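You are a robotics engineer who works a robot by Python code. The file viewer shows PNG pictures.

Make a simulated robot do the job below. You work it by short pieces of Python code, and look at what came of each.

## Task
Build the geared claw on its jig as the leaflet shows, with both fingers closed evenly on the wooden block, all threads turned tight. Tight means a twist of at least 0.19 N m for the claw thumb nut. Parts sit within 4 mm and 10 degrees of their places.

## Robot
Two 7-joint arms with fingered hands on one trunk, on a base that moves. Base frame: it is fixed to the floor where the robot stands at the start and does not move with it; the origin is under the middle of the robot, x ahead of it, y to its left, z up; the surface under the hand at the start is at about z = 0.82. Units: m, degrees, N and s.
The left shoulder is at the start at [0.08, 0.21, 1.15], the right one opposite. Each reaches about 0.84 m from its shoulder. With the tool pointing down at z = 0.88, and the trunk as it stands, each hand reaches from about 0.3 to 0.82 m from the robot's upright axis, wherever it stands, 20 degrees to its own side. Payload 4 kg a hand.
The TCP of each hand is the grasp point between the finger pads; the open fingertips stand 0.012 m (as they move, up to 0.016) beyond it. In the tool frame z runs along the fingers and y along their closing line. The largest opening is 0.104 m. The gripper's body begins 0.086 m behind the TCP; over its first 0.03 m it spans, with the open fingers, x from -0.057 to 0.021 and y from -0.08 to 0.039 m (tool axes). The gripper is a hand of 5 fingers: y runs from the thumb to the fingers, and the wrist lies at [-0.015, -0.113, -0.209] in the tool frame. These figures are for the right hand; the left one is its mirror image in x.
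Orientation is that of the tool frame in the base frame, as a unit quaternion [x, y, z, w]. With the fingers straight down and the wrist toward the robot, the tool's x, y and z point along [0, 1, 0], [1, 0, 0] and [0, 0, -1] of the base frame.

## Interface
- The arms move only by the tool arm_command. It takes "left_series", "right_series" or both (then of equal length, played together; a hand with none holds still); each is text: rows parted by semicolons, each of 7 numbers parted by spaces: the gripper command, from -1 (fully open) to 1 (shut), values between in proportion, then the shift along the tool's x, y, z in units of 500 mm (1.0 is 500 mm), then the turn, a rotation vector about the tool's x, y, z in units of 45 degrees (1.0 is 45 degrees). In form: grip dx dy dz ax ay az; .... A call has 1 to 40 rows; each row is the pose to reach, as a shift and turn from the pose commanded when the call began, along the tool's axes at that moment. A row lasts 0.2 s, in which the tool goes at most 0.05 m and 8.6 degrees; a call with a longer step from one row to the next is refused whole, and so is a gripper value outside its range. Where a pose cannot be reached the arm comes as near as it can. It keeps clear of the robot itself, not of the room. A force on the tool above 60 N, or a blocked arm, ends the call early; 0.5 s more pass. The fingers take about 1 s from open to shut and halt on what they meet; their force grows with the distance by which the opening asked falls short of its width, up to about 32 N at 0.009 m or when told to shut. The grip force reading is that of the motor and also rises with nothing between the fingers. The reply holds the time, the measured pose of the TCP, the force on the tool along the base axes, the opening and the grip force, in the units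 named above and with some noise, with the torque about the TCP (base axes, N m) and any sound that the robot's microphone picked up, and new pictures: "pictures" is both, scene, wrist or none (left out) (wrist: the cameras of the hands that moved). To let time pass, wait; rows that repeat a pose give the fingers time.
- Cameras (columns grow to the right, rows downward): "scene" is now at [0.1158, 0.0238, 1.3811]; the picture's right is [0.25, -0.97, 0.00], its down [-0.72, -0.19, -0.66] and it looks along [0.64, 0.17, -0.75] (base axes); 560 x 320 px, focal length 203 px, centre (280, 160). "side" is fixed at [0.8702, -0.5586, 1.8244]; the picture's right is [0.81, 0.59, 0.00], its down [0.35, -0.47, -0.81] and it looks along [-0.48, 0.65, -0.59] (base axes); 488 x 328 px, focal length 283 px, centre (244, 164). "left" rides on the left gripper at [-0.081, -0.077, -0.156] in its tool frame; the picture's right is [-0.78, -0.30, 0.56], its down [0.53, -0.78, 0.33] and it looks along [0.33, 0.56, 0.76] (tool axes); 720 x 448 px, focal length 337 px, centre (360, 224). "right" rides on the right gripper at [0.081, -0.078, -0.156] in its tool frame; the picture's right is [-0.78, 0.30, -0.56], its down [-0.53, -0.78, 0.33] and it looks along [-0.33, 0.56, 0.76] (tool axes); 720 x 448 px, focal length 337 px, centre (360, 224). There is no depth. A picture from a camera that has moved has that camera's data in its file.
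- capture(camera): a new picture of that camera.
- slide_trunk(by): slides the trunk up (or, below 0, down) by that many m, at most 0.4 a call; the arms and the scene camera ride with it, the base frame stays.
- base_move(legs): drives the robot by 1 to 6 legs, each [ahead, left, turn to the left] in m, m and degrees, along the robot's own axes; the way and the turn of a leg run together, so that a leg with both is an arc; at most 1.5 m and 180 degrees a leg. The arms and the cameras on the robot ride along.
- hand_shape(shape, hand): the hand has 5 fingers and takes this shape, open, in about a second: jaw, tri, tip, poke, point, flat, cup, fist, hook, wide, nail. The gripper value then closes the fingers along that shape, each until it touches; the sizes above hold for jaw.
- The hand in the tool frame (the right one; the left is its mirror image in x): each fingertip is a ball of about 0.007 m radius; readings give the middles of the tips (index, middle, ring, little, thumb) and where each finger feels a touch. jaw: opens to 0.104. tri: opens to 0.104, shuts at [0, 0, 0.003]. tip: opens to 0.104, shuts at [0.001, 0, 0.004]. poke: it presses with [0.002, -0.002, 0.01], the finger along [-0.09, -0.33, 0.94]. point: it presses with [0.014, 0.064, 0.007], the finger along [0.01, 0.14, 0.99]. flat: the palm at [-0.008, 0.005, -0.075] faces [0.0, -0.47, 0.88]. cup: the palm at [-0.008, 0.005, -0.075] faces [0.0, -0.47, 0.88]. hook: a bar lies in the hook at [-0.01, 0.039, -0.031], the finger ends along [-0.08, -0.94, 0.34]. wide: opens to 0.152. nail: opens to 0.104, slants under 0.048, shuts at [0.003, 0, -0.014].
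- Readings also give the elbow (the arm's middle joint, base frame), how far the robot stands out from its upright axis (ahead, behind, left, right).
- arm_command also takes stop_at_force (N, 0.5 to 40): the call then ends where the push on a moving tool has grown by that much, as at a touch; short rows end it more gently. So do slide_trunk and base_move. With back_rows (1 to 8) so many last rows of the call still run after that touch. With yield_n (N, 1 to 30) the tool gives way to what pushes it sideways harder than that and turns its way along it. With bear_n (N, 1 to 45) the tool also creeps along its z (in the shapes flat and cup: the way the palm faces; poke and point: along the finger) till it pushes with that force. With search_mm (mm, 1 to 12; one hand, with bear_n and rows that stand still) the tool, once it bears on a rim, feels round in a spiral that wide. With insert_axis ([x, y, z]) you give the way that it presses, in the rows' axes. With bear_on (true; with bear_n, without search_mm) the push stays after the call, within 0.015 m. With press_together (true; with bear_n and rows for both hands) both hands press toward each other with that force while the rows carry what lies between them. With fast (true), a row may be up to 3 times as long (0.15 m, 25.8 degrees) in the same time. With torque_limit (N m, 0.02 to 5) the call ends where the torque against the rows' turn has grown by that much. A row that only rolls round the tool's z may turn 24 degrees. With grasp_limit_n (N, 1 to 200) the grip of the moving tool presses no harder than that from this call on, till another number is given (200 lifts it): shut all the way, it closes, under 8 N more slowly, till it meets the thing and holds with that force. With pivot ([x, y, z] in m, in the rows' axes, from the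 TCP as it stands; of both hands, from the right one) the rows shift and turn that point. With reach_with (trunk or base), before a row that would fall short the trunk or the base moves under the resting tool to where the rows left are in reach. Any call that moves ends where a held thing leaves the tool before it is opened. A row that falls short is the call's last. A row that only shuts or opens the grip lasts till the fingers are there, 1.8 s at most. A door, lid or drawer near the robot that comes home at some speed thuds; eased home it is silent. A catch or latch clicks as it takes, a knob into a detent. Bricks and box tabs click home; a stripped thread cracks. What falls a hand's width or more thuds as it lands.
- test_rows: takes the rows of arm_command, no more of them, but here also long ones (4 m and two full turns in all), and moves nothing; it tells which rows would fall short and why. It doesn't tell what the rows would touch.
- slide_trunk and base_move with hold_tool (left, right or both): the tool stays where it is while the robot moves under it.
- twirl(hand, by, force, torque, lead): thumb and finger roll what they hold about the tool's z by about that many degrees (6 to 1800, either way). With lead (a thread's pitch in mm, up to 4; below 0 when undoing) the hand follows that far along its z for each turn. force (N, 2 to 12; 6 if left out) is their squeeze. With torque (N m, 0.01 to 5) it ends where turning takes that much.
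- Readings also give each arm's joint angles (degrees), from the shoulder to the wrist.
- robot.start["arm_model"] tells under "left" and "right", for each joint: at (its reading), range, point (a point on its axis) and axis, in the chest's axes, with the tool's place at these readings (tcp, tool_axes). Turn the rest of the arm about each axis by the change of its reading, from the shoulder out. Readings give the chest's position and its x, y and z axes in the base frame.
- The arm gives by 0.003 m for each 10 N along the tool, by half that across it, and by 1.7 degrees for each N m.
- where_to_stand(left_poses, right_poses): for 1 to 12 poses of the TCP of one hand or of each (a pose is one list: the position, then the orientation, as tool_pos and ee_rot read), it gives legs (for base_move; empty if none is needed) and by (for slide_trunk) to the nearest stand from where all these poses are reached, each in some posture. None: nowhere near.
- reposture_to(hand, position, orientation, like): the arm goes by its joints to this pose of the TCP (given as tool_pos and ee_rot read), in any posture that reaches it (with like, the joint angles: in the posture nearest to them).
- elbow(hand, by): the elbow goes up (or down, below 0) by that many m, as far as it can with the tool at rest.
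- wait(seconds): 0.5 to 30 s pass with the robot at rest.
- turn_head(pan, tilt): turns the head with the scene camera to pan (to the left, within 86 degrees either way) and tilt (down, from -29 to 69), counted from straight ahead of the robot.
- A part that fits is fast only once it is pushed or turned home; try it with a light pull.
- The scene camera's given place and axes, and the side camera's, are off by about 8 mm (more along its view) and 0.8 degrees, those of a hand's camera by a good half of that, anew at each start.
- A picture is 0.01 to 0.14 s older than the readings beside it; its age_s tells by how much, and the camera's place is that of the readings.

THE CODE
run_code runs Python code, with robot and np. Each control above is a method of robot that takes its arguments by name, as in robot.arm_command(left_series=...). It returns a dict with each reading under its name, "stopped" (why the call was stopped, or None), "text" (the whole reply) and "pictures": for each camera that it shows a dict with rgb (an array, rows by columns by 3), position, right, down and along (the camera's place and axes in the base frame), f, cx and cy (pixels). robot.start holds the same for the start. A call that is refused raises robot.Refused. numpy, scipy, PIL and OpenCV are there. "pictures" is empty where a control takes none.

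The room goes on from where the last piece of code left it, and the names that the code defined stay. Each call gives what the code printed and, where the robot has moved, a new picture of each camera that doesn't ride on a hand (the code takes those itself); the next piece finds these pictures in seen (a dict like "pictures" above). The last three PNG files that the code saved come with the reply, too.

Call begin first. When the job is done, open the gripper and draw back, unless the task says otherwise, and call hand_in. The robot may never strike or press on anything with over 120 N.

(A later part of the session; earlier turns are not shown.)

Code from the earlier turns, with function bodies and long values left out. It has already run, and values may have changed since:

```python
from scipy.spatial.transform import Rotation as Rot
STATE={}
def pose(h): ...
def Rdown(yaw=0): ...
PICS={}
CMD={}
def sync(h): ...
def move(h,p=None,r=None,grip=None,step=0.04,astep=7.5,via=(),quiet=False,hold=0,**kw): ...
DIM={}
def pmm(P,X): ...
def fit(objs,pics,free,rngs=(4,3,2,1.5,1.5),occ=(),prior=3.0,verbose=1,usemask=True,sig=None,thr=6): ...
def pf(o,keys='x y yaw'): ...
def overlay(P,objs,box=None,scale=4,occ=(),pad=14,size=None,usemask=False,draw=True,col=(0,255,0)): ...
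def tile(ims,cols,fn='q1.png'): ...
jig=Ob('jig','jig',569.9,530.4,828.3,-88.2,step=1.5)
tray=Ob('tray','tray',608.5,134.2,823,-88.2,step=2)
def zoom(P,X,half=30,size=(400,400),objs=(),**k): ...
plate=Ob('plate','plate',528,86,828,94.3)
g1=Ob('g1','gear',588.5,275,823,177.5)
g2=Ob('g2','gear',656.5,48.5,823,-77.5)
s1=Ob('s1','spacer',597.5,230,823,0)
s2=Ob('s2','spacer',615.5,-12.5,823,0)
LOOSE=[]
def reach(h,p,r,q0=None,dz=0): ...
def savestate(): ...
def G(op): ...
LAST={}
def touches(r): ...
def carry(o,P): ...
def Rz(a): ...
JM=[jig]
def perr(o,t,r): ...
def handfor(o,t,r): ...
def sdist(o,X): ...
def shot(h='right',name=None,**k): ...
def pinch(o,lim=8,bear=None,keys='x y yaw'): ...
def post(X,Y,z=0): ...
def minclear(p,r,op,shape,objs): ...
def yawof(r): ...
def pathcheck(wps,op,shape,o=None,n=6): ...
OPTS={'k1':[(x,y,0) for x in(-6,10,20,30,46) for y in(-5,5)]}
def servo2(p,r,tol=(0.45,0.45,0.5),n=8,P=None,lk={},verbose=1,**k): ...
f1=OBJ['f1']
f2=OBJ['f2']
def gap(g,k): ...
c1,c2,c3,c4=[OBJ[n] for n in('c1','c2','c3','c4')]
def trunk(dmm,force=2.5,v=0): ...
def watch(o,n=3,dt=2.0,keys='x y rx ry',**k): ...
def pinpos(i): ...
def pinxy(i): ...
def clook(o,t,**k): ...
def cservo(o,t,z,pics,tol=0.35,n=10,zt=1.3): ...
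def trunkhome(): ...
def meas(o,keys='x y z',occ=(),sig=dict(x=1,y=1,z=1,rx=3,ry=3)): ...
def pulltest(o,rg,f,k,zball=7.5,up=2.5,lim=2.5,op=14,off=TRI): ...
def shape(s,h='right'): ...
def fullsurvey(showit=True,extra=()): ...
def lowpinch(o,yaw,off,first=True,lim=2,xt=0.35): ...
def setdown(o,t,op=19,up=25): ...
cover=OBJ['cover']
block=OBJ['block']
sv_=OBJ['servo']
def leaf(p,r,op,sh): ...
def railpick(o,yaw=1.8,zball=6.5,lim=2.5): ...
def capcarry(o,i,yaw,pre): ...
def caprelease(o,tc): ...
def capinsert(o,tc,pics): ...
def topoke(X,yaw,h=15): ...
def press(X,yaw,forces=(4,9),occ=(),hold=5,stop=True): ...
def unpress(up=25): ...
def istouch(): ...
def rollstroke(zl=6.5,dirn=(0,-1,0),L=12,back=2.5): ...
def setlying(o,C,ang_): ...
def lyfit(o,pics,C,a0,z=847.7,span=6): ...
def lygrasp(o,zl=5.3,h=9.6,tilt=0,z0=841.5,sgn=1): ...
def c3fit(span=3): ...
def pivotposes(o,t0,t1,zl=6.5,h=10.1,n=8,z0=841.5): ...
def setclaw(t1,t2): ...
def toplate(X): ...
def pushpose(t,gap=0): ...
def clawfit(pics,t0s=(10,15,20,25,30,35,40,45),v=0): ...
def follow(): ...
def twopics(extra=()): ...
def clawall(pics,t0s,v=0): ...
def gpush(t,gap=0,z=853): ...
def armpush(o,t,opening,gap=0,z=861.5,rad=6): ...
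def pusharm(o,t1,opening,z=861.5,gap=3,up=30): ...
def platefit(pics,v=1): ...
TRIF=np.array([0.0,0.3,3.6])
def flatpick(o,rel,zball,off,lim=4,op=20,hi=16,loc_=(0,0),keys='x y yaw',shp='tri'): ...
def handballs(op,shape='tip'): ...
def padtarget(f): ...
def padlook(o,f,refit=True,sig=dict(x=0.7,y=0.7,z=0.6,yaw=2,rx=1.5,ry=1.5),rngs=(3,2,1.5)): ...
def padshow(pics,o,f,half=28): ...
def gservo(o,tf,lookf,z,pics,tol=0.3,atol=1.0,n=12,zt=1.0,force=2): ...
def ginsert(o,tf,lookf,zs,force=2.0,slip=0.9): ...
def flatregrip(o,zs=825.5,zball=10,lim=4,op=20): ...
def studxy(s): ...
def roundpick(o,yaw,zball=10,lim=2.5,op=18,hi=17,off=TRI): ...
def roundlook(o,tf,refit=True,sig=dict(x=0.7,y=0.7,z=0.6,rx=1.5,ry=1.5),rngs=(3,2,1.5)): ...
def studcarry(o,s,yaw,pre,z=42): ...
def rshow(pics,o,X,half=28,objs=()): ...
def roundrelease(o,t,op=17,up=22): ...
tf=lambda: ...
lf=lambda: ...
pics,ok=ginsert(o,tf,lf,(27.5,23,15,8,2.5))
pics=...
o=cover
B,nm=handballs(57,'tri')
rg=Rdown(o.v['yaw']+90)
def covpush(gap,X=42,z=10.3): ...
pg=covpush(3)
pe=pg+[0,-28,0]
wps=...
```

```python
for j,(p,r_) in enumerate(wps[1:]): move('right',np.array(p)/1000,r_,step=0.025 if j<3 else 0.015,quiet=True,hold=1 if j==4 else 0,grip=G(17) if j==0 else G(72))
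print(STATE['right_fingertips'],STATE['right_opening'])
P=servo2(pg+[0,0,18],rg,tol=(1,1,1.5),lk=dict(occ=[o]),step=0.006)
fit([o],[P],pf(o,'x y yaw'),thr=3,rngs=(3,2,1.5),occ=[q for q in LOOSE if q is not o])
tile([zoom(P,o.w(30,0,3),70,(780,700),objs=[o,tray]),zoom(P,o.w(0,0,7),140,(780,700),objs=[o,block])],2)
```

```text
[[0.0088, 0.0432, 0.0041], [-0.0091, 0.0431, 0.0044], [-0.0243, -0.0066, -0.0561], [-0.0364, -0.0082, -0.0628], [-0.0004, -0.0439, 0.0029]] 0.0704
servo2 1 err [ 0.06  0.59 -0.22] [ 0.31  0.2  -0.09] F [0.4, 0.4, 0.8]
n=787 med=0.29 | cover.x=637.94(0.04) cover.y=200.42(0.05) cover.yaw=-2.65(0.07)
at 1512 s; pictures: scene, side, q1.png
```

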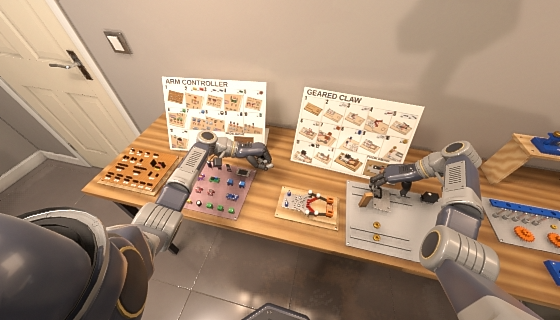

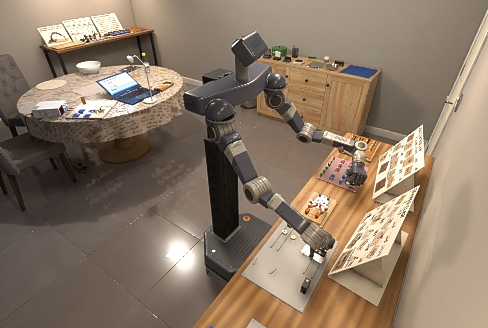

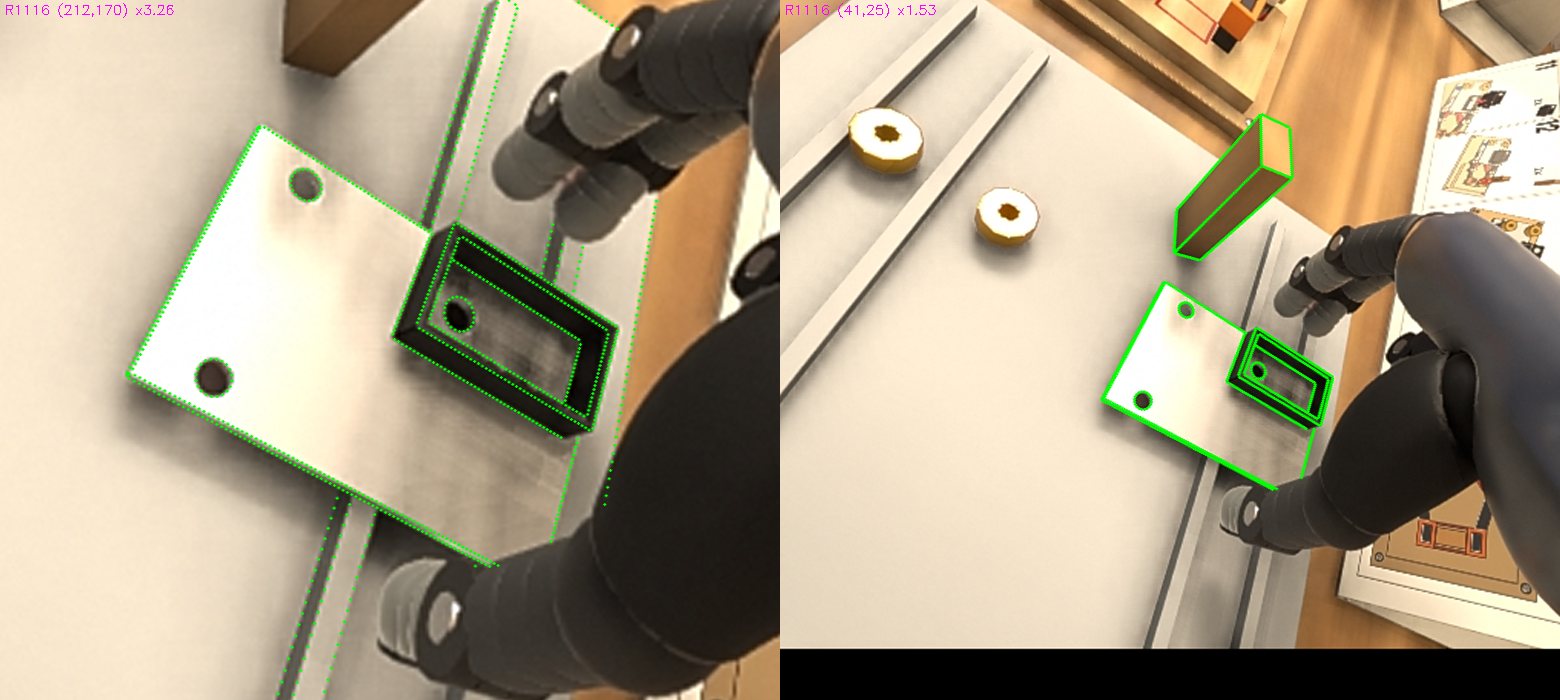

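```python
move('right',grip=G(65),hold=2,quiet=True);print(STATE['right_fingertips'],STATE['right_opening'])
rg=Rdown(o.v['yaw']+90)*Rot.from_euler('x',-3,degrees=True)
TH=np.array([0,-40.2,3.2])
def covgrip(X,zt=834.7): 
    B=o.w(X,-40.5,0);B[2]=zt;return B-rg.apply(TH)
for X in (48,49,50,51,52):
    pg=covgrip(X);B,nm=handballs(64,'tri');Xw=pg+rg.apply(B[:,:3]);dd=sdist(tray,Xw)-B[:,3]
    print(X,{n:round(float(min(d for d,m in zip(dd,nm) if m==n)),1) for n in('index','middle','thumb','inail','mnail','tnail')},reach('right',pg/1000,rg),leaf(pg,rg,64,'tri'))
pg=covgrip(50)
old=dict(o.v);rel=(rg.inv().apply(o.w(0,0,0)-pg),rg.inv()*Rot.from_matrix(o.T()[1]));o.held=rel
tC=post(DIM['plate']['sx'],0,0);tC[2]=856;rC=Rz(plate.v['yaw'])
pk,rk=handfor(o,tC,rC);print(np.round(pk,1),[(minclear(pk,rk,op,'tri',JM)) for op in(56,63)],reach('right',pk/1000,rk))
print([(q.name,minclear(pk,rk,56,'tri',[q])[0],minclear(pk,rk,63,'tri',[q])[0]) for q in(c3,c4,g1,g2,f1,f2)])
```

```text
[[0.0091, 0.0389, 0.0038], [-0.0092, 0.0384, 0.0041], [-0.0243, -0.0066, -0.0561], [-0.037, -0.0075, -0.0622], [0.0004, -0.0406, 0.003]] 0.0643
48 {'index': 0.9, 'middle': 3.1, 'thumb': -0.7, 'inail': 0.0, 'mnail': 2.9, 'tnail': -0.2} 14 45.7
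49 {'index': 1.4, 'middle': 2.4, 'thumb': 0.2, 'inail': 1.0, 'mnail': 1.9, 'tnail': -0.2} 13 44.9
50 {'index': 2.1, 'middle': 1.7, 'thumb': 1.1, 'inail': 2.0, 'mnail': 0.9, 'tnail': -0.2} 13 44.0
51 {'index': 2.8, 'middle': 1.1, 'thumb': 1.7, 'inail': 3.0, 'mnail': -0.1, 'tnail': -0.2} 12 43.1
52 {'index': 3.5, 'middle': 0.6, 'thumb': 1.7, 'inail': 4.0, 'mnail': -1.1, 'tnail': -0.2} 11 42.3
[570.5 474.6 863.7] [(np.float64(0.8), 'c4:middle'), (np.float64(0.1), 'c4:middle')] 39
[('c3', np.float64(9.6), np.float64(9.7)), ('c4', np.float64(0.8), np.float64(0.1)), ('g1', np.float64(4.9), np.float64(6.9)), ('g2', np.float64(4.8), np.float64(4.3)), ('f1', np.float64(3.5), np.float64(2.8)), ('f2', np.float64(10.5), np.float64(10.4))]
at 1513 s; pictures: scene, side
```

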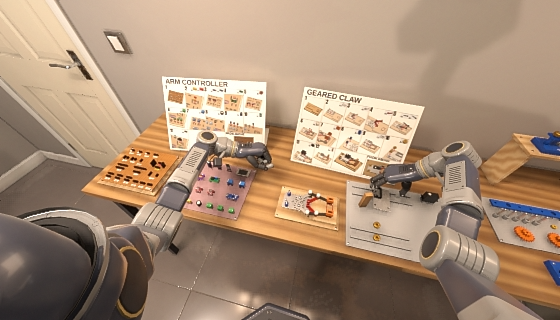

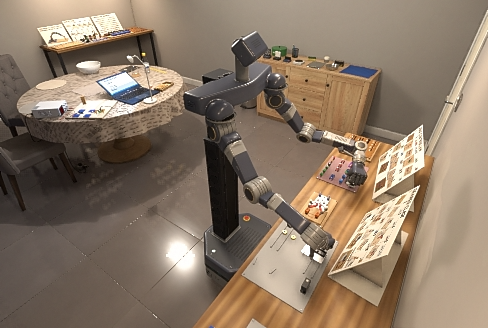

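```python
o.v.update(old);pg=covgrip(49.8)
move('right',(pg+[0,0,18])/1000,rg,step=0.004,hold=1,quiet=True)
P=servo2(pg+[0,0,14],rg,tol=(0.45,0.6,1.5),lk=dict(occ=[o]),step=0.003,n=10)
d=pg[2]-P['vp'][2]*1000;r=trunk(d,2.0,1)
w=robot.wait(seconds=0.5);STATE.update({k_:v_ for k_,v_ in w.items() if k_.startswith(('left','right'))})
P=shot(occ=[o],verbose=0);fit([o],[P],pf(o,'x y yaw'),thr=3,rngs=(2,1.5))
def tipsin(o,P): 
    t,Rm=o.T();T=np.array(STATE['right_fingertips'])[[0,1,4]]*1000;return np.round((P['vp']*1000+P['vr'].apply(T)-t)@Rm,1).tolist()
print('err',np.round(P['vp']*1000-pg,2),touches(w),w['right_force'],'tips in cover frame',tipsin(o,P))
tile([zoom(P,o.w(45,0,3),55,(780,700),objs=[o,tray],usemask=True),zoom(P,o.w(50,-32,2),16,(780,700),objs=[o],usemask=True)],2)
```

```text
servo2 1 err [-0.24 -0.25 -0.41] [ 0.1  -0.26 -0.05] F [-0.2, -0.3, -0.3]
[] F [0.7, 0.2, -0.6]
n=769 med=0.28 | cover.x=637.93(0.04) cover.y=200.39(0.04) cover.yaw=-2.57(0.06)
err [ 0.01 -0.19 -0.15] [] [-0.2, 0.1, 0.4] tips in cover frame [[40.8, 38.3, 5.8], [59.1, 37.8, 5.6], [49.3, -41.1, 2.4]]
at 1517 s; pictures: scene, side, q1.png
```

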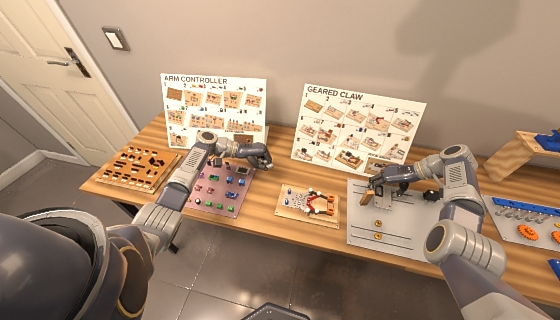

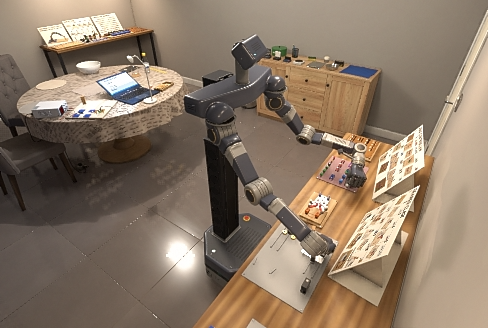

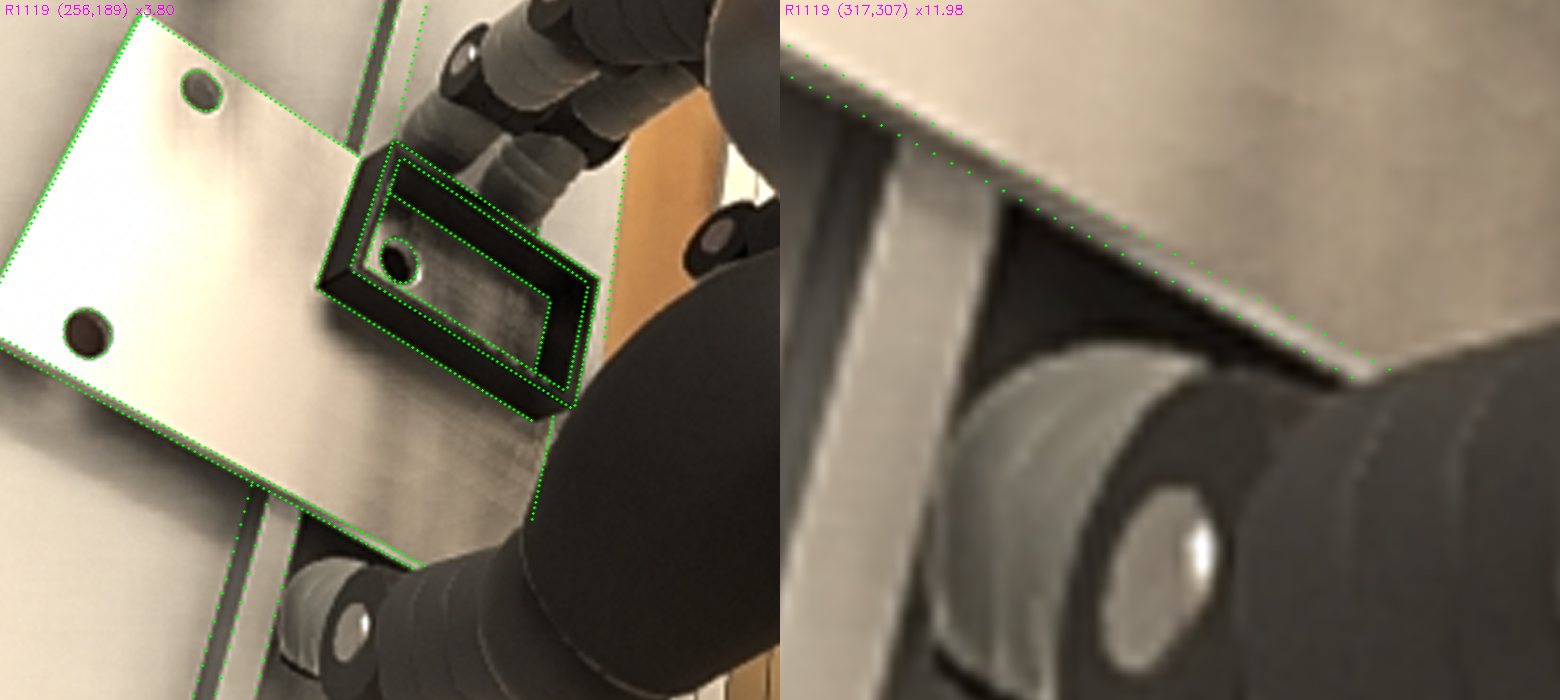

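```python
r=trunk(-1.0,None,1);w=robot.wait(seconds=0.5);STATE.update({k_:v_ for k_,v_ in w.items() if k_.startswith(('left','right'))})
P=shot(occ=[o],verbose=0);print(np.round(P['vp']*1000-pg,2),touches(w),w['right_force'],tipsin(o,P))
P=pinch(o,10,keys='x y yaw');print(tipsin(o,P))
trunk(2.5,None)
for i in range(3):
    P=watch(o,1,2.5,keys='x y z yaw rx ry');print(tipsin(o,P),touches(robot.wait(seconds=0.5)),np.round([o.v[k] for k in('z','rx','ry')],2))
print(robot.wait(seconds=2)['right_force'])
tile([zoom(P,o.w(35,0,3),60,(780,700),objs=[o],usemask=True),zoom(P,o.w(50,-32,2),16,(780,700),objs=[o],usemask=True)],2)
```

```text
[] F [-0.3, 0.2, 1.8]
[-0.14 -0.67 -0.4 ] ['right_touch: [-, -, -, -, [0.0039, -0.0452, 0.011]]'] [0.4, 0.2, 0.9] [[40.7, 37.8, 5.5], [59.0, 37.3, 5.2], [50.5, -40.7, 2.2]]
R t=1519 p=[0.6875 0.1967 0.8409] yaw=87.4 z=[ 0.007  0.05  -0.999] F=[-0.5, -0.8, 1.8] T=[-0.02, -0.03, -0.02] op=0.0517 gf=9.9
[[7.6, 31.1, 4.0], [-8.7, 31.3, 3.6], [-0.4, -35.5, 3.8]] ['right_touch: [[0.0083, 0.0261, 0.0048], [-0.0087, 0.0265, 0.0053], -, -, [0.0002, -0.0309, 0.0038]]']
loc R1121: edges 1599 (0.17) pts 102 (0.49) tool=[687.81 196.79 839.73] sd=[0.02 0.06 0.05] | -meas [ 0.3  0.1 -1.2] [ 0.16 -0.04 -0.04] | -cmd [1.3 1.1 0.8] [ 0.26 -0.14 -0.06]
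n=720 med=0.24 | cover.x=638.00(0.04) cover.y=198.45(0.04) cover.yaw=-2.94(0.06)
in hand [49.87 -1.05  7.12] x-axis angle -179.73 tilt [-0.31  3.03]
[[42.1, 32.1, 5.0], [58.4, 32.4, 5.5], [50.4, -34.3, 1.8]]
0.0506 10.3 in hand [49.89 -1.9   7.89] x-axis angle 179.27 tilt [0.34 3.59]
[[41.6, 32.1, 6.7], [58.2, 32.8, 5.5], [50.9, -34.7, 2.3]] ['right_touch: [[0.0092, 0.0268, 0.0055], [-0.0092, 0.0271, 0.005], -, -, [-0.0007, -0.0292, 0.0031]]'] [832.8  -0.5  -0.6]
0.0505 10.1 in hand [50.03 -1.    8.61] x-axis angle -179.61 tilt [1.05 3.42]
[[41.2, 32.0, 6.8], [58.5, 32.6, 6.3], [50.4, -33.9, 2.9]] ['right_touch: [[0.0082, 0.0268, 0.0051], [-0.0085, 0.0269, 0.0051], -, -, [0.0002, -0.0311, 0.003]]'] [832.12  -0.36  -1.31]
0.0508 9.7 in hand [49.69 -1.25  9.17] x-axis angle 179.96 tilt [1.11 2.75]
[[41.1, 32.0, 6.9], [58.4, 32.4, 6.4], [49.8, -34.0, 3.8]] ['right_touch: [[0.0087, 0.0269, 0.0051], [-0.0087, 0.0267, 0.0056], -, -, [0.0, -0.0298, 0.0027]]'] [831.55   0.31  -1.4 ]
[-0.5, -0.8, -0.5]
at 1531 s; pictures: scene, side, q1.png
```

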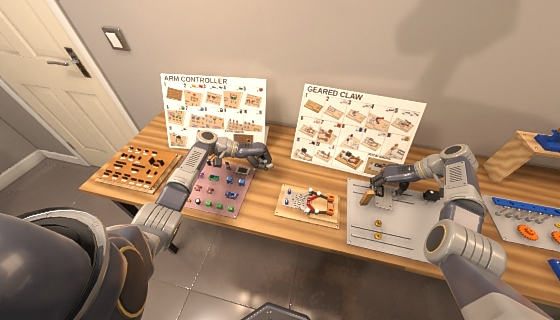

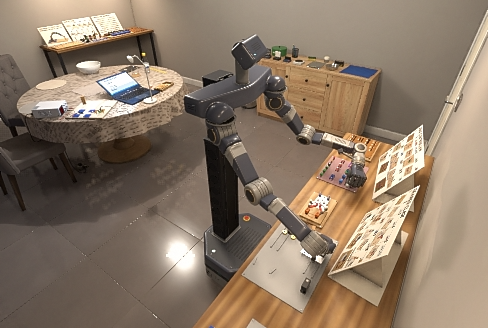

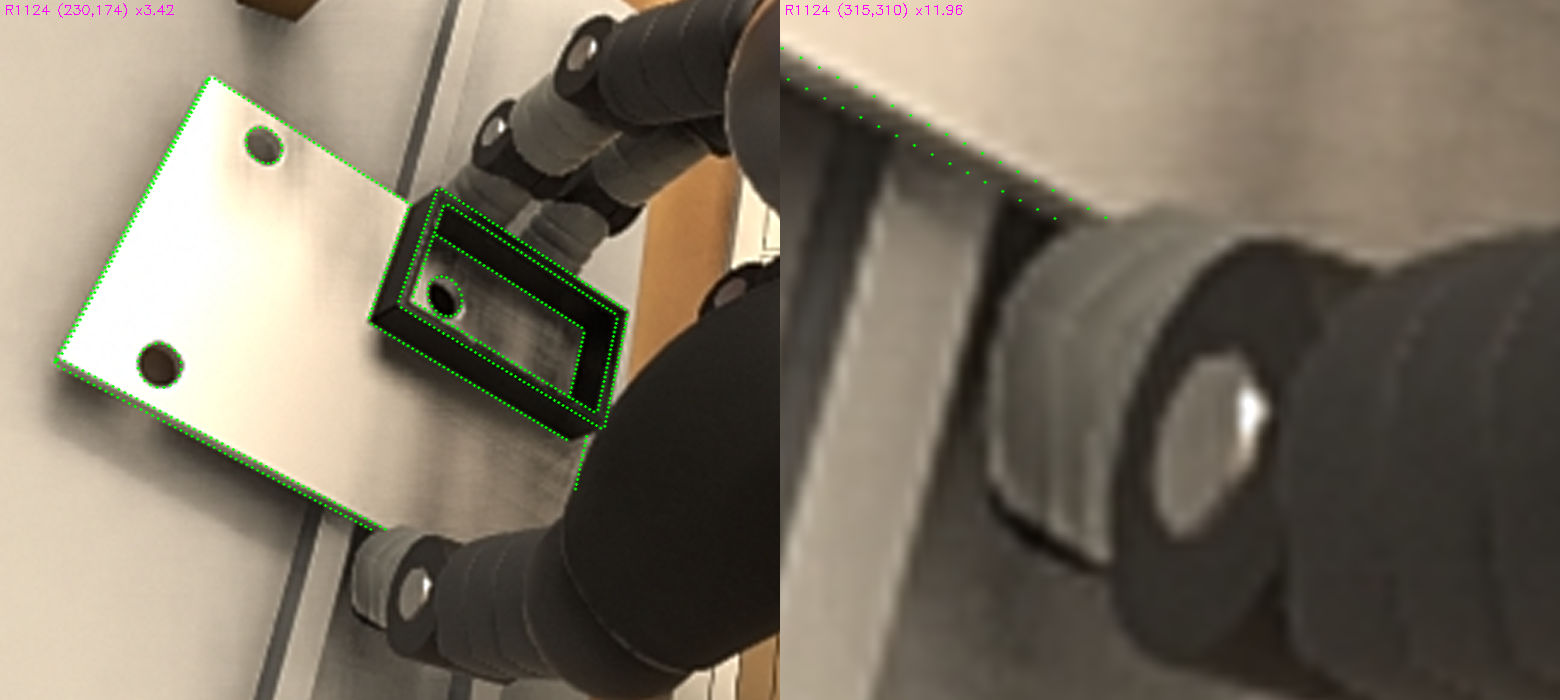

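```python
import cv2
names=['R1121','R1122','R1123','R1124']
ref=PICS['R1124'];pts=[(0,22,3),(0,-22,3),(-13.6,28.3,3),(-13.6,-28.3,3),(29.4,2.5,12.7),(75,2.5,12.7),(75,27.8,12.7),(41.9,15.2,3)]
uv=np.array([pmm(ref,o.w(*q)) for q in pts],np.float32)
g=lambda P:cv2.cvtColor(P['rgb'],cv2.COLOR_RGB2GRAY)
for n in names[:-1]:
    u2,st,er=cv2.calcOpticalFlowPyrLK(g(ref),g(PICS[n]),uv.reshape(-1,1,2),None,winSize=(15,15),maxLevel=1)
    print(n,np.round(u2.reshape(-1,2)-uv,2).tolist())
print('px per mm down',[np.round(pmm(ref,o.w(q[0],q[1],q[2]-1))-pmm(ref,o.w(*q)),2).tolist() for q in pts])
tile([overlay(PICS[n],[],(250,170,470,380),size=(500,480)) for n in names[1:]],3)
```

```text
R1121 [[1.5499999523162842, -1.6399999856948853], [1.2699999809265137, -1.3799999952316284], [1.840000033378601, -1.940000057220459], [1.25, -1.6100000143051147], [1.090000033378601, -0.550000011920929], [-0.029999999329447746, 0.23000000417232513], [0.38999998569488525, 0.3100000023841858], [0.8199999928474426, -0.6499999761581421]]
R1122 [[-0.25, -0.12999999523162842], [0.7400000095367432, 0.4699999988079071], [-0.23999999463558197, -0.2800000011920929], [0.699999988079071, 0.8299999833106995], [0.23000000417232513, -0.23999999463558197], [0.8199999928474426, -0.6700000166893005], [-0.44999998807907104, -0.49000000953674316], [-0.019999999552965164, -0.41999998688697815]]
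R1123 [[0.20000000298023224, -0.699999988079071], [-0.10999999940395355, -1.309999942779541], [0.30000001192092896, -0.8399999737739563], [-0.09000000357627869, -1.4600000381469727], [0.07000000029802322, -0.5099999904632568], [0.23000000417232513, 0.05999999865889549], [-0.029999999329447746, 0.1599999964237213], [0.07000000029802322, -0.36000001430511475]]
px per mm down [[-0.74, 0.67], [-0.72, 0.49], [-0.68, 0.75], [-0.62, 0.53], [-0.93, 0.52], [-1.08, 0.35], [-1.03, 0.44], [-0.89, 0.48]]
at 1531 s; pictures: q1.png
```

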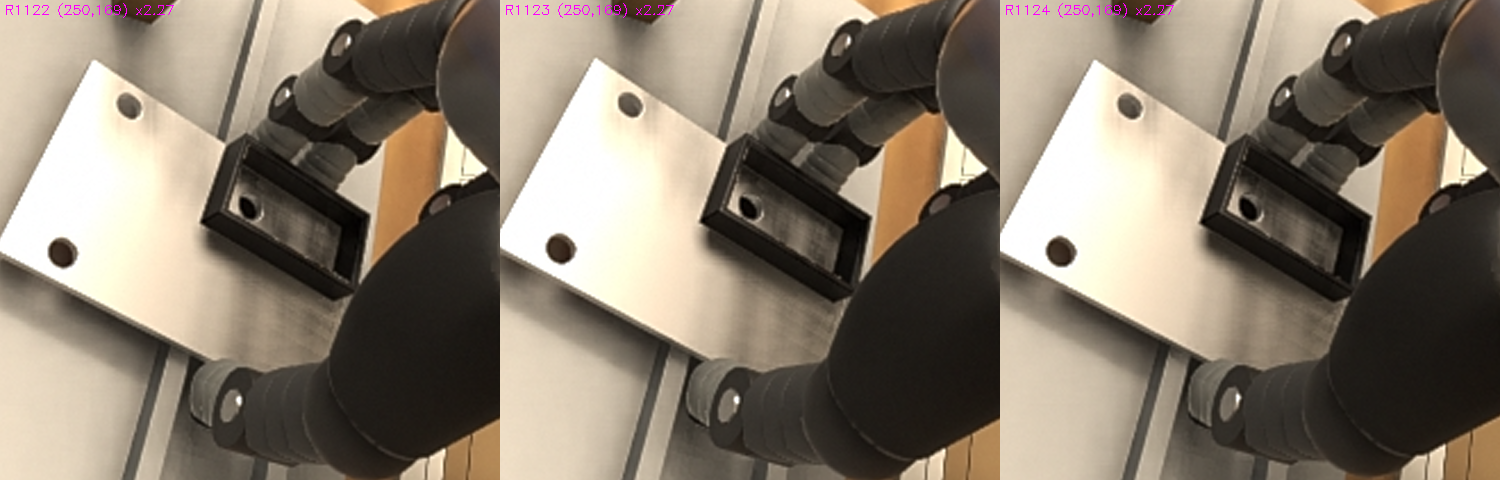

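```python
trunk(3,None)
def flow(P,ref,uv):
    u2,st,er=cv2.calcOpticalFlowPyrLK(g(ref),g(P),uv.reshape(-1,1,2),None,winSize=(15,15),maxLevel=1);return u2.reshape(-1,2)-uv
for i in range(6):
    P=watch(o,1,2.5,keys='x y z yaw rx ry');f_=flow(P,ref,uv)
    print('   z,rx,ry',np.round([o.v[k] for k in('z','rx','ry')],2),'tcp z',round(P['vp'][2]*1000,2),'flow',np.round(f_[[0,1,4,5,6]].astype(float),1).tolist(),np.round(P['vr'].inv().apply(o.w(50,0,0)-P['vp']*1000),2))
w=robot.wait(seconds=1);print(touches(w),w['right_force'])
tile([zoom(P,o.w(35,0,3),60,(780,700),objs=[o],usemask=True),zoom(P,o.w(50,-32,2),16,(780,700),objs=[o],usemask=True)],2)
```

```text
0.0505 10.4 in hand [50.27 -0.68  9.24] x-axis angle -179.49 tilt [1.14 3.  ]
   z,rx,ry [835.79  -0.11  -1.16] tcp z 845.07 flow [[-0.2, -1.1], [-0.8, -1.7], [-0.6, -0.8], [-0.5, 0.1], [-0.7, -0.1]] [ 0.28 -1.12  8.22]
0.0505 10.0 in hand [49.98 -1.03  9.2 ] x-axis angle -179.99 tilt [1.06 2.99]
   z,rx,ry [836.19  -0.13  -1.06] tcp z 845.44 flow [[-0.3, -0.6], [-0.3, -0.7], [-0.3, -0.5], [0.1, -0.3], [-0.6, -0.3]] [-0.01 -1.04  8.27]
0.0505 10.1 in hand [49.95 -1.    9.25] x-axis angle -179.98 tilt [1.07 2.99]
   z,rx,ry [835.9   -0.1   -1.09] tcp z 845.21 flow [[-0.4, -0.6], [-0.3, -0.7], [-0.3, -0.6], [-0.1, -0.1], [-0.6, -0.4]] [-0.04 -1.02  8.32]
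0.0505 9.6 in hand [49.98 -1.04  9.19] x-axis angle -179.99 tilt [1.06 2.99]
   z,rx,ry [836.21  -0.14  -1.05] tcp z 845.44 flow [[-0.3, -0.6], [-0.3, -0.7], [-0.3, -0.5], [0.1, -0.3], [-0.6, -0.3]] [-0.01 -1.04  8.26]
0.0505 10.2 in hand [49.96 -1.01  9.24] x-axis angle -179.98 tilt [1.08 2.99]
   z,rx,ry [835.74  -0.08  -1.11] tcp z 845.04 flow [[-0.4, -0.6], [-0.3, -0.7], [-0.3, -0.6], [-0.1, -0.1], [-0.6, -0.4]] [-0.03 -1.03  8.29]
0.0505 10.1 in hand [49.99 -1.04  9.19] x-axis angle -179.99 tilt [1.05 2.98]
   z,rx,ry [836.22  -0.13  -1.04] tcp z 845.45 flow [[-0.3, -0.6], [-0.3, -0.7], [-0.3, -0.4], [0.1, -0.3], [-0.6, -0.3]] [-0.   -1.04  8.27]
['right_touch: [[0.0088, 0.027, 0.0052], [-0.009, 0.027, 0.0058], -, -, [-0.0002, -0.0298, 0.0031]]'] [-0.9, 0.2, 0.2]
at 1548 s; pictures: scene, side, q1.png
```

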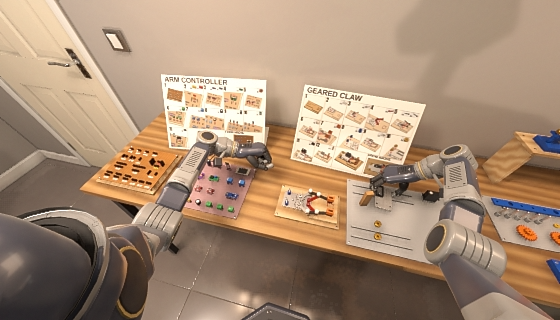

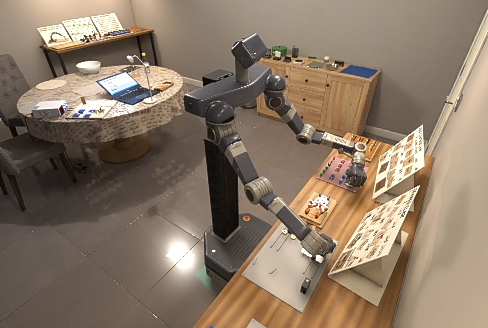

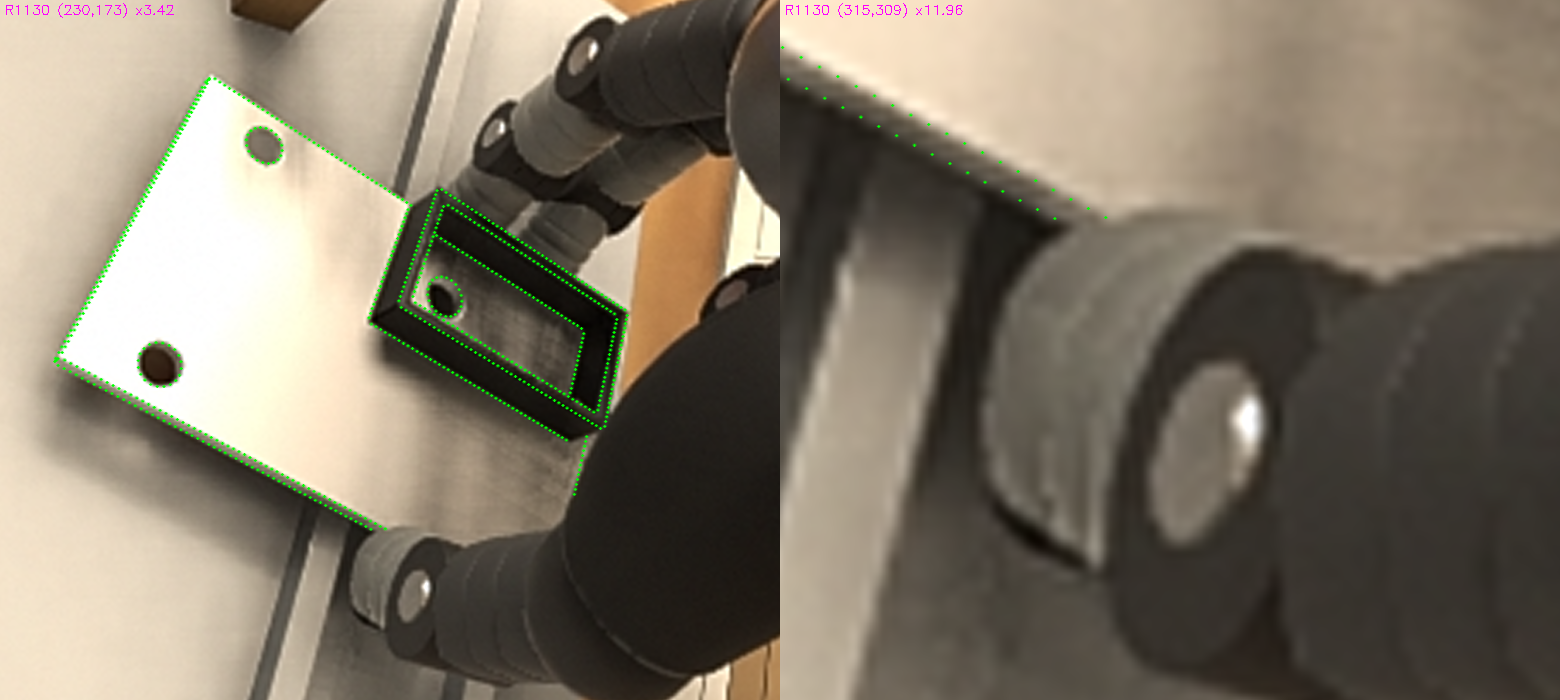

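```python
OPTS['cover']=[(x,y,0) for x in(-13.6,10,35,55,78.7) for y in(-28.3,0,28.3)]
print(trunkhome());sync('right')
def covtarget():
    t=post(DIM['plate']['sx'],0,0);t[2]=856.1;return t,Rz(plate.v['yaw'])
pk,rk=handfor(o,*covtarget());RX=Rdown(yawof(rk)).inv()*rk
p0=pose('right')[0]*1000;r0=CMD['right'][1]
wps=[(p0,r0),([p0[0]-10,p0[1]-25,868],r0),([610,150,872],Rdown(60)*RX),([555,160,878],Rdown(15)*RX),([538,240,892],Rdown(1)*RX),([548,330,903],rk),([565,420,903],rk),(pk+[0,0,32],rk)]
pathcheck(wps,56,'tri',o)
for j,(p,r_) in enumerate(wps[1:]):
    res=move('right',np.array(p)/1000,r_,step=0.007 if j==0 else 0.015,astep=4,quiet=True,hold=1 if j==len(wps)-2 else 0);print(STATE['right_opening'],touches(res)[0][-28:],end=' ')
def covlook(refit=True,sig=dict(x=1,y=1,z=0.8,yaw=1,rx=1,ry=1),rngs=(3,2,1.5)):
    o=cover;mv=[q for q in JM if q not in(jig,plate)]
    P=shot(occ=[o]+mv,verbose=0,marks=[jig,tray,plate]);carry(o,P);Q=shot('left',occ=[o]+mv,verbose=0,marks=[jig,tray,plate])
    LAST['fit']=fit([o],[P,Q],pf(o,'x y z yaw rx ry'),rngs=rngs,occ=JM,verbose=0,thr=3,sig=sig)
    if refit: fit([plate],[P,Q],pf(plate,'x y yaw'),occ=mv+[o],thr=4,rngs=(2,1.5,1.5),verbose=0,sig=dict(x=0.3,y=0.3,yaw=0.4))
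    tt,Rm=o.T();o.held=(P['vr'].inv().apply(tt-P['vp']*1000),P['vr'].inv()*Rot.from_matrix(Rm))
    t,rT=covtarget();e,a=perr(o,t,rT)
    he=[np.round((o.w(0,s*22.05,0)-studxy(s))[:2],2).tolist() for s in(1,-1)]
    print('err',np.round(e,2),np.round(a,2),'holes',he,'plate yaw %.2f'%plate.v['yaw'],'held',np.round(o.held[0],2),'F',STATE['right_force'],'fit',LAST['fit'] and (LAST['fit'][0],round(float(LAST['fit'][1]),2)))
    return [P,Q]
pics=covlook(rngs=(5,3,2,1.5));pics=covlook()
def covshow(pics,half=50): tile([zoom(Q,cover.w(15,0,-5),half,(780,700),objs=[cover,plate],occ=JM+[cover],usemask=True) for Q in pics],2)
covshow(pics,60)
```

```text
9.000000000000007
[678. 171. 868.] 87 hand (np.float64(8.2), 'tray:tnail') part (np.float64(12.9), 'tray')
[610 150 872] 60 hand (np.float64(21.5), 'tray:tnail') part (np.float64(27.4), 'n1')
[555 160 878] 15 hand (np.float64(29.5), 'tray:tnail') part (np.float64(27.4), 'n1')
[538 240 892] 1 hand (np.float64(32.3), 'tray:tnail') part (np.float64(32.7), 'n1')
[548 330 903] 1 hand (np.float64(24.9), 'block:middle') part (np.float64(22.5), 'd2')
[565 420 903] 1 hand (np.float64(23.1), 'd1:mnail') part (np.float64(25.8), 'd2')
[572. 474. 896.] 1 hand (np.float64(20.4), 'c3:tnail') part (np.float64(19.1), 'plate')
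0.0505  [-0.0001, -0.0302, 0.0036]] 0.0505 -, [0.0004, -0.0301, 0.003]] 0.0501 -, [-0.0001, -0.03, 0.0032]] 0.0501 , -, [0.0, -0.0299, 0.0028]] 0.0501  [-0.0008, -0.0297, 0.0024]] 0.0502  [-0.0004, -0.0285, 0.0029]] 0.0498  [-0.0002, -0.0286, 0.0043]] err [-2.58  0.92 29.64] [-1.59  1.18 -0.19] holes [[-2.66, 0.84], [-2.5, 1.0]] plate yaw -89.11 held [49.72 -0.93 10.37] F [-0.2, 0.2, 0.2] fit (1426, 0.26)
err [-2.6   0.93 29.54] [-1.63  1.17 -0.3 ] holes [[-2.68, 0.81], [-2.52, 1.05]] plate yaw -88.99 held [49.71 -0.89 10.46] F [-0.2, 0.2, 0.2] fit (1427, 0.26)
at 1562 s; pictures: scene, side, q1.png
```

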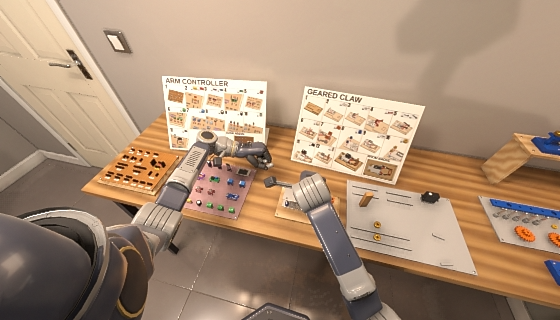

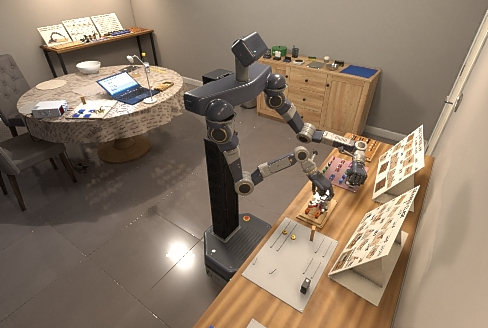

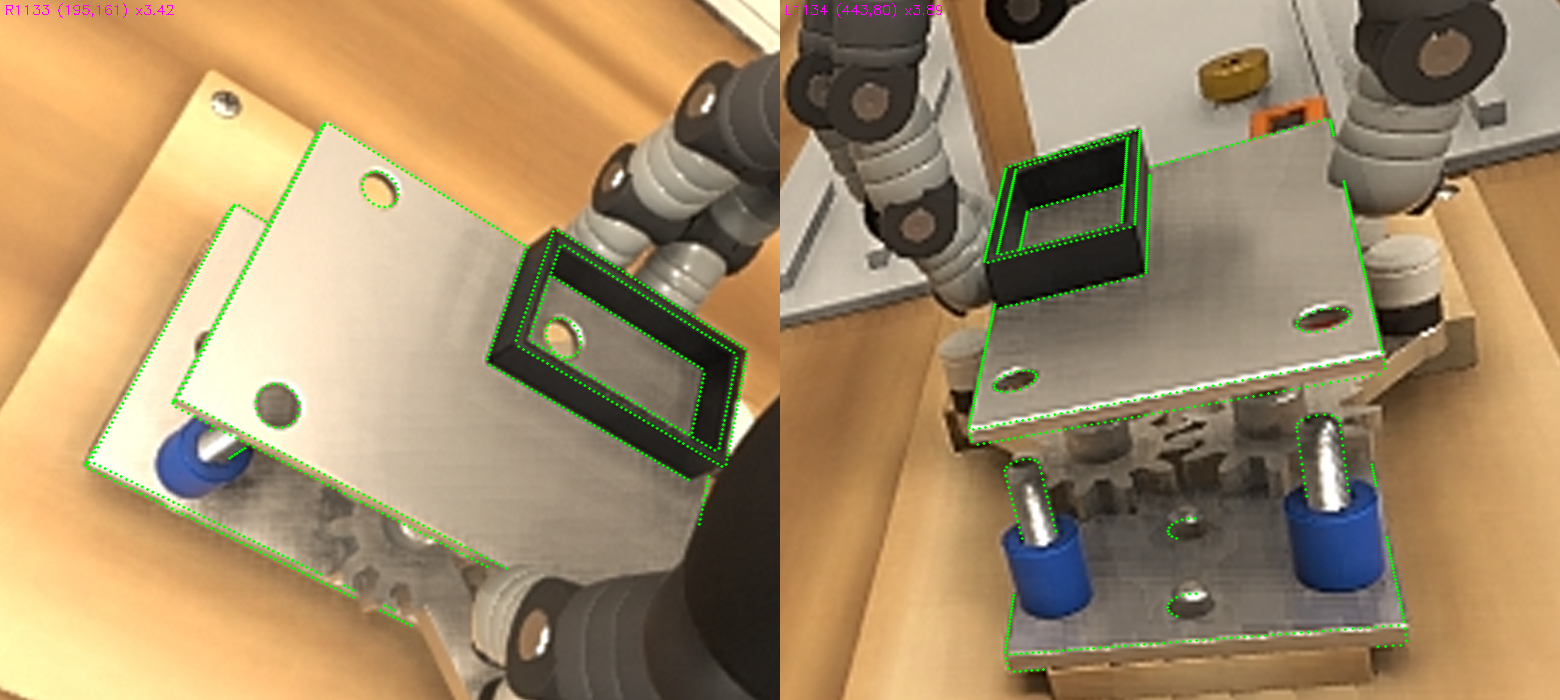

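```python
tf=covtarget;lf=lambda:covlook(refit=False)
pics=gservo(o,tf,lf,20,pics,tol=1.0,atol=1.0,n=2)
pics=covlook()
pics=gservo(o,tf,lf,17.3,pics,zt=1.0,atol=0.7,n=10)
print(touches(robot.wait(seconds=0.5)))
covshow(pics,45)
```

```text
err [ 0.71 -1.32 21.84] [-0.53  0.53 -0.22] holes [[0.64, -1.4], [0.79, -1.23]] plate yaw -88.99 held [49.69 -0.81 10.55] F [0.3, -0.9, -0.1] fit (1417, 0.27)
err [ 0.68 -0.75 19.79] [-0.64  0.58 -0.26] holes [[0.61, -0.85], [0.76, -0.65]] plate yaw -88.99 held [49.69 -0.84 10.53] F [0.1, -0.9, -0.1] fit (1422, 0.26)
err [ 0.66 -0.73 19.79] [-0.64  0.59 -0.11] holes [[0.58, -0.77], [0.74, -0.68]] plate yaw -89.14 held [49.69 -0.84 10.53] F [0.1, -0.9, -0.1] fit (1418, 0.26)
err [ 0.36 -0.34 17.06] [-0.01  0.23 -0.05] holes [[0.28, -0.36], [0.43, -0.31]] plate yaw -89.14 held [49.69 -0.82 10.54] F [-0.5, 0.2, -1.0] fit (1427, 0.27)
err [ 0.42 -0.12 16.99] [ 0.03  0.27 -0.08] holes [[0.35, -0.15], [0.5, -0.08]] plate yaw -89.14 held [49.7  -0.83 10.5 ] F [-0.4, 0.9, -0.7] fit (1427, 0.28)
err [ 0.44  0.04 17.03] [-0.01  0.28 -0.07] holes [[0.36, 0.01], [0.51, 0.07]] plate yaw -89.14 held [49.68 -0.82 10.52] F [0.2, 0.4, -0.4] fit (1423, 0.28)
err [ 0.44  0.02 17.02] [-0.01  0.27 -0.08] holes [[0.37, -0.01], [0.52, 0.05]] plate yaw -89.14 held [49.68 -0.81 10.53] F [0.0, 0.5, 0.3] fit (1424, 0.28)
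err [-0.25 -0.44 17.4 ] [ 0.1   0.23 -0.06] holes [[-0.32, -0.46], [-0.17, -0.42]] plate yaw -89.14 held [49.71 -0.82 10.41] F [0.3, 0.6, -1.3] fit (1427, 0.27)
err [-0.62  1.3  16.34] [-0.13  0.48 -0.08] holes [[-0.7, 1.27], [-0.55, 1.33]] plate yaw -89.14 held [49.68 -0.9  10.44] F [-0.1, -0.2, 0.4] fit (1409, 0.28)
err [ 0.95  0.31 16.62] [-0.05  0.3  -0.04] holes [[0.87, 0.29], [1.02, 0.32]] plate yaw -89.14 held [49.68 -0.85 10.48] F [-0.6, -0.2, 0.4] fit (1426, 0.27)
err [-0.05 -0.09 18.53] [ 0.07  0.49 -0.06] holes [[-0.13, -0.12], [0.02, -0.07]] plate yaw -89.14 held [49.72 -0.85 10.4 ] F [-0.4, 0.1, -0.4] fit (1416, 0.26)
err [-0.56 -0.25 18.11] [ 1.07  0.3  -0.54] holes [[-0.63, -0.45], [-0.49, -0.04]] plate yaw -89.14 held [50.09 -0.59  9.77] F [0.5, -0.2, -0.5] fit (1417, 0.25)
err [ 0.63  0.48 17.26] [ 0.86 -0.46 -0.43] holes [[0.56, 0.31], [0.71, 0.65]] plate yaw -89.14 held [50.26 -0.42  9.7 ] F [0.4, -0.5, -0.2] fit (1418, 0.27)
['right_touch: [[0.0094, 0.0266, 0.0048], [-0.0087, 0.027, 0.0052], -, -, [0.0012, -0.0304, 0.004]]']
at 1571 s; pictures: scene, side, q1.png
```

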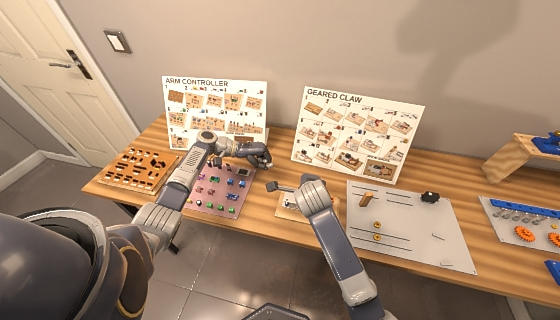

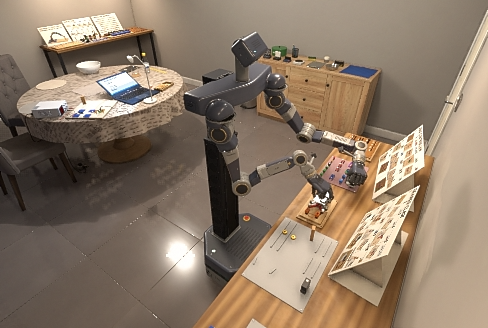

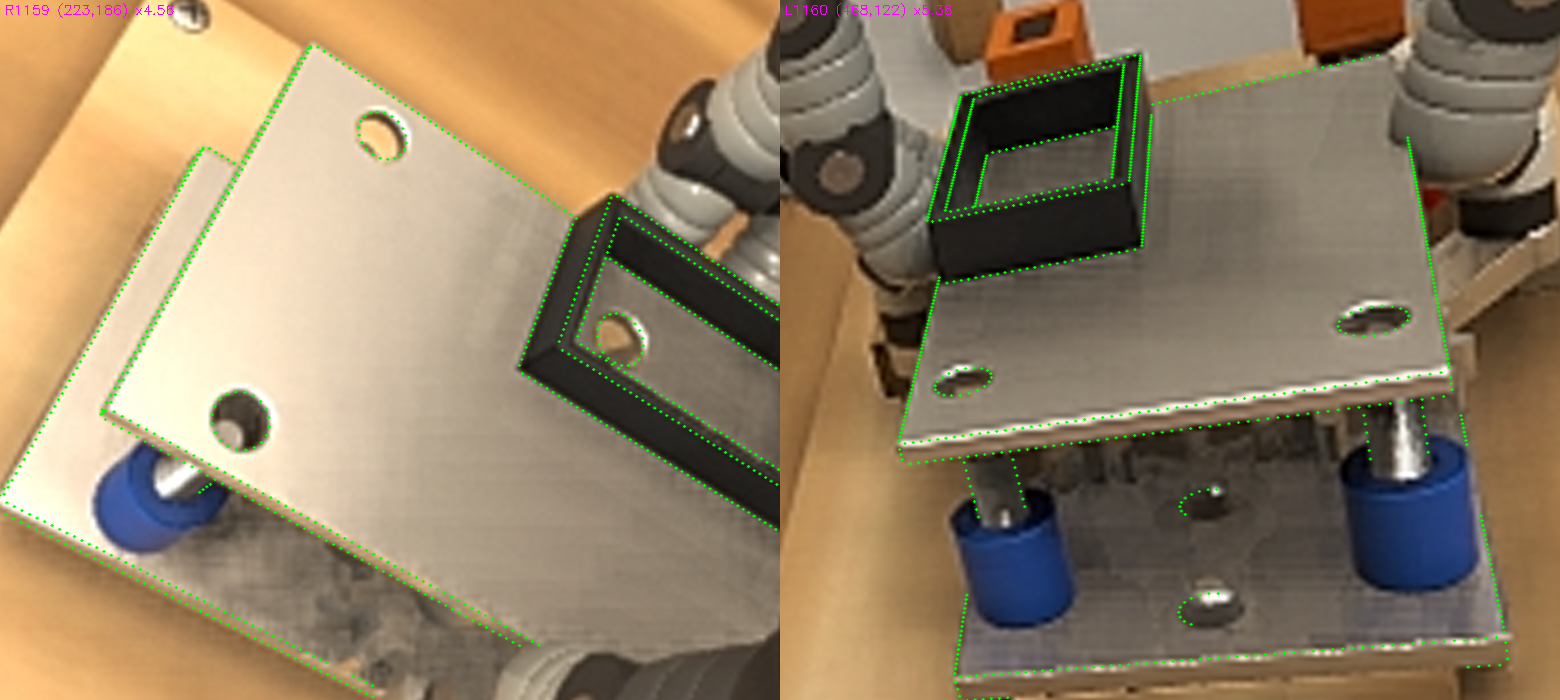

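```python
pics=gservo(o,tf,lf,17.3,pics,tol=0.45,zt=1.3,atol=1.3,n=8)
e,a=perr(o,*tf())
if np.abs(e[:2]).max()<0.65:
    pics,ok=ginsert(o,tf,lf,(13.5,11,7,3,1.0),slip=1.6)
print(touches(robot.wait(seconds=0.5)))
covshow(pics,55)
```

```text
err [-0.95  0.76 17.2 ] [ 0.36 -0.58  0.11] holes [[-1.03, 0.8], [-0.87, 0.71]] plate yaw -89.14 held [50.09 -0.9   9.93] F [0.5, 0.4, -0.9] fit (1420, 0.25)
err [-0.45  0.39 17.27] [ 0.17 -0.51  0.04] holes [[-0.53, 0.4], [-0.37, 0.38]] plate yaw -89.14 held [50.05 -0.88 10.15] F [-0.4, -0.2, 0.7] fit (1419, 0.26)
err [-1.62 -0.15 17.66] [ 0.43 -0.52  1.26] holes [[-1.71, 0.34], [-1.54, -0.63]] plate yaw -89.14 held [49.55 -1.99  9.61] F [0.8, -0.1, -0.8] fit (1418, 0.28)
err [ 0.47 -0.46 16.43] [-0.31 -0.36 -0.13] holes [[0.39, -0.51], [0.54, -0.41]] plate yaw -89.14 held [49.53 -1.65  9.98] F [0.4, 0.9, -0.2] fit (1415, 0.28)
err [ 0.85  0.19 17.67] [-0.63 -0.35 -0.42] holes [[0.78, 0.03], [0.92, 0.35]] plate yaw -89.14 held [49.59 -1.42 10.31] F [-0.6, -0.3, 0.1] fit (1416, 0.26)
err [ 0.73  0.29 17.68] [-0.64 -0.37 -0.41] holes [[0.66, 0.13], [0.8, 0.44]] plate yaw -89.14 held [49.59 -1.41 10.34] F [0.1, -0.4, -0.5] fit (1417, 0.26)
err [ 0.65 -1.18 17.32] [-0.66 -0.38 -0.45] holes [[0.57, -1.36], [0.72, -1.01]] plate yaw -89.14 held [49.59 -1.39 10.38] F [0.5, 0.9, -0.4] fit (1424, 0.27)
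err [ 0.7  -0.26 17.43] [-0.64 -0.39 -0.44] holes [[0.63, -0.43], [0.78, -0.09]] plate yaw -89.14 held [49.59 -1.4  10.36] F [0.2, -0.3, -1.8] fit (1425, 0.26)
['right_touch: [[0.0094, 0.0273, 0.0044], [-0.0095, 0.0262, 0.0049], -, -, [-0.0005, -0.03, 0.0043]]']
at 1577 s; pictures: scene, side, q1.png
```

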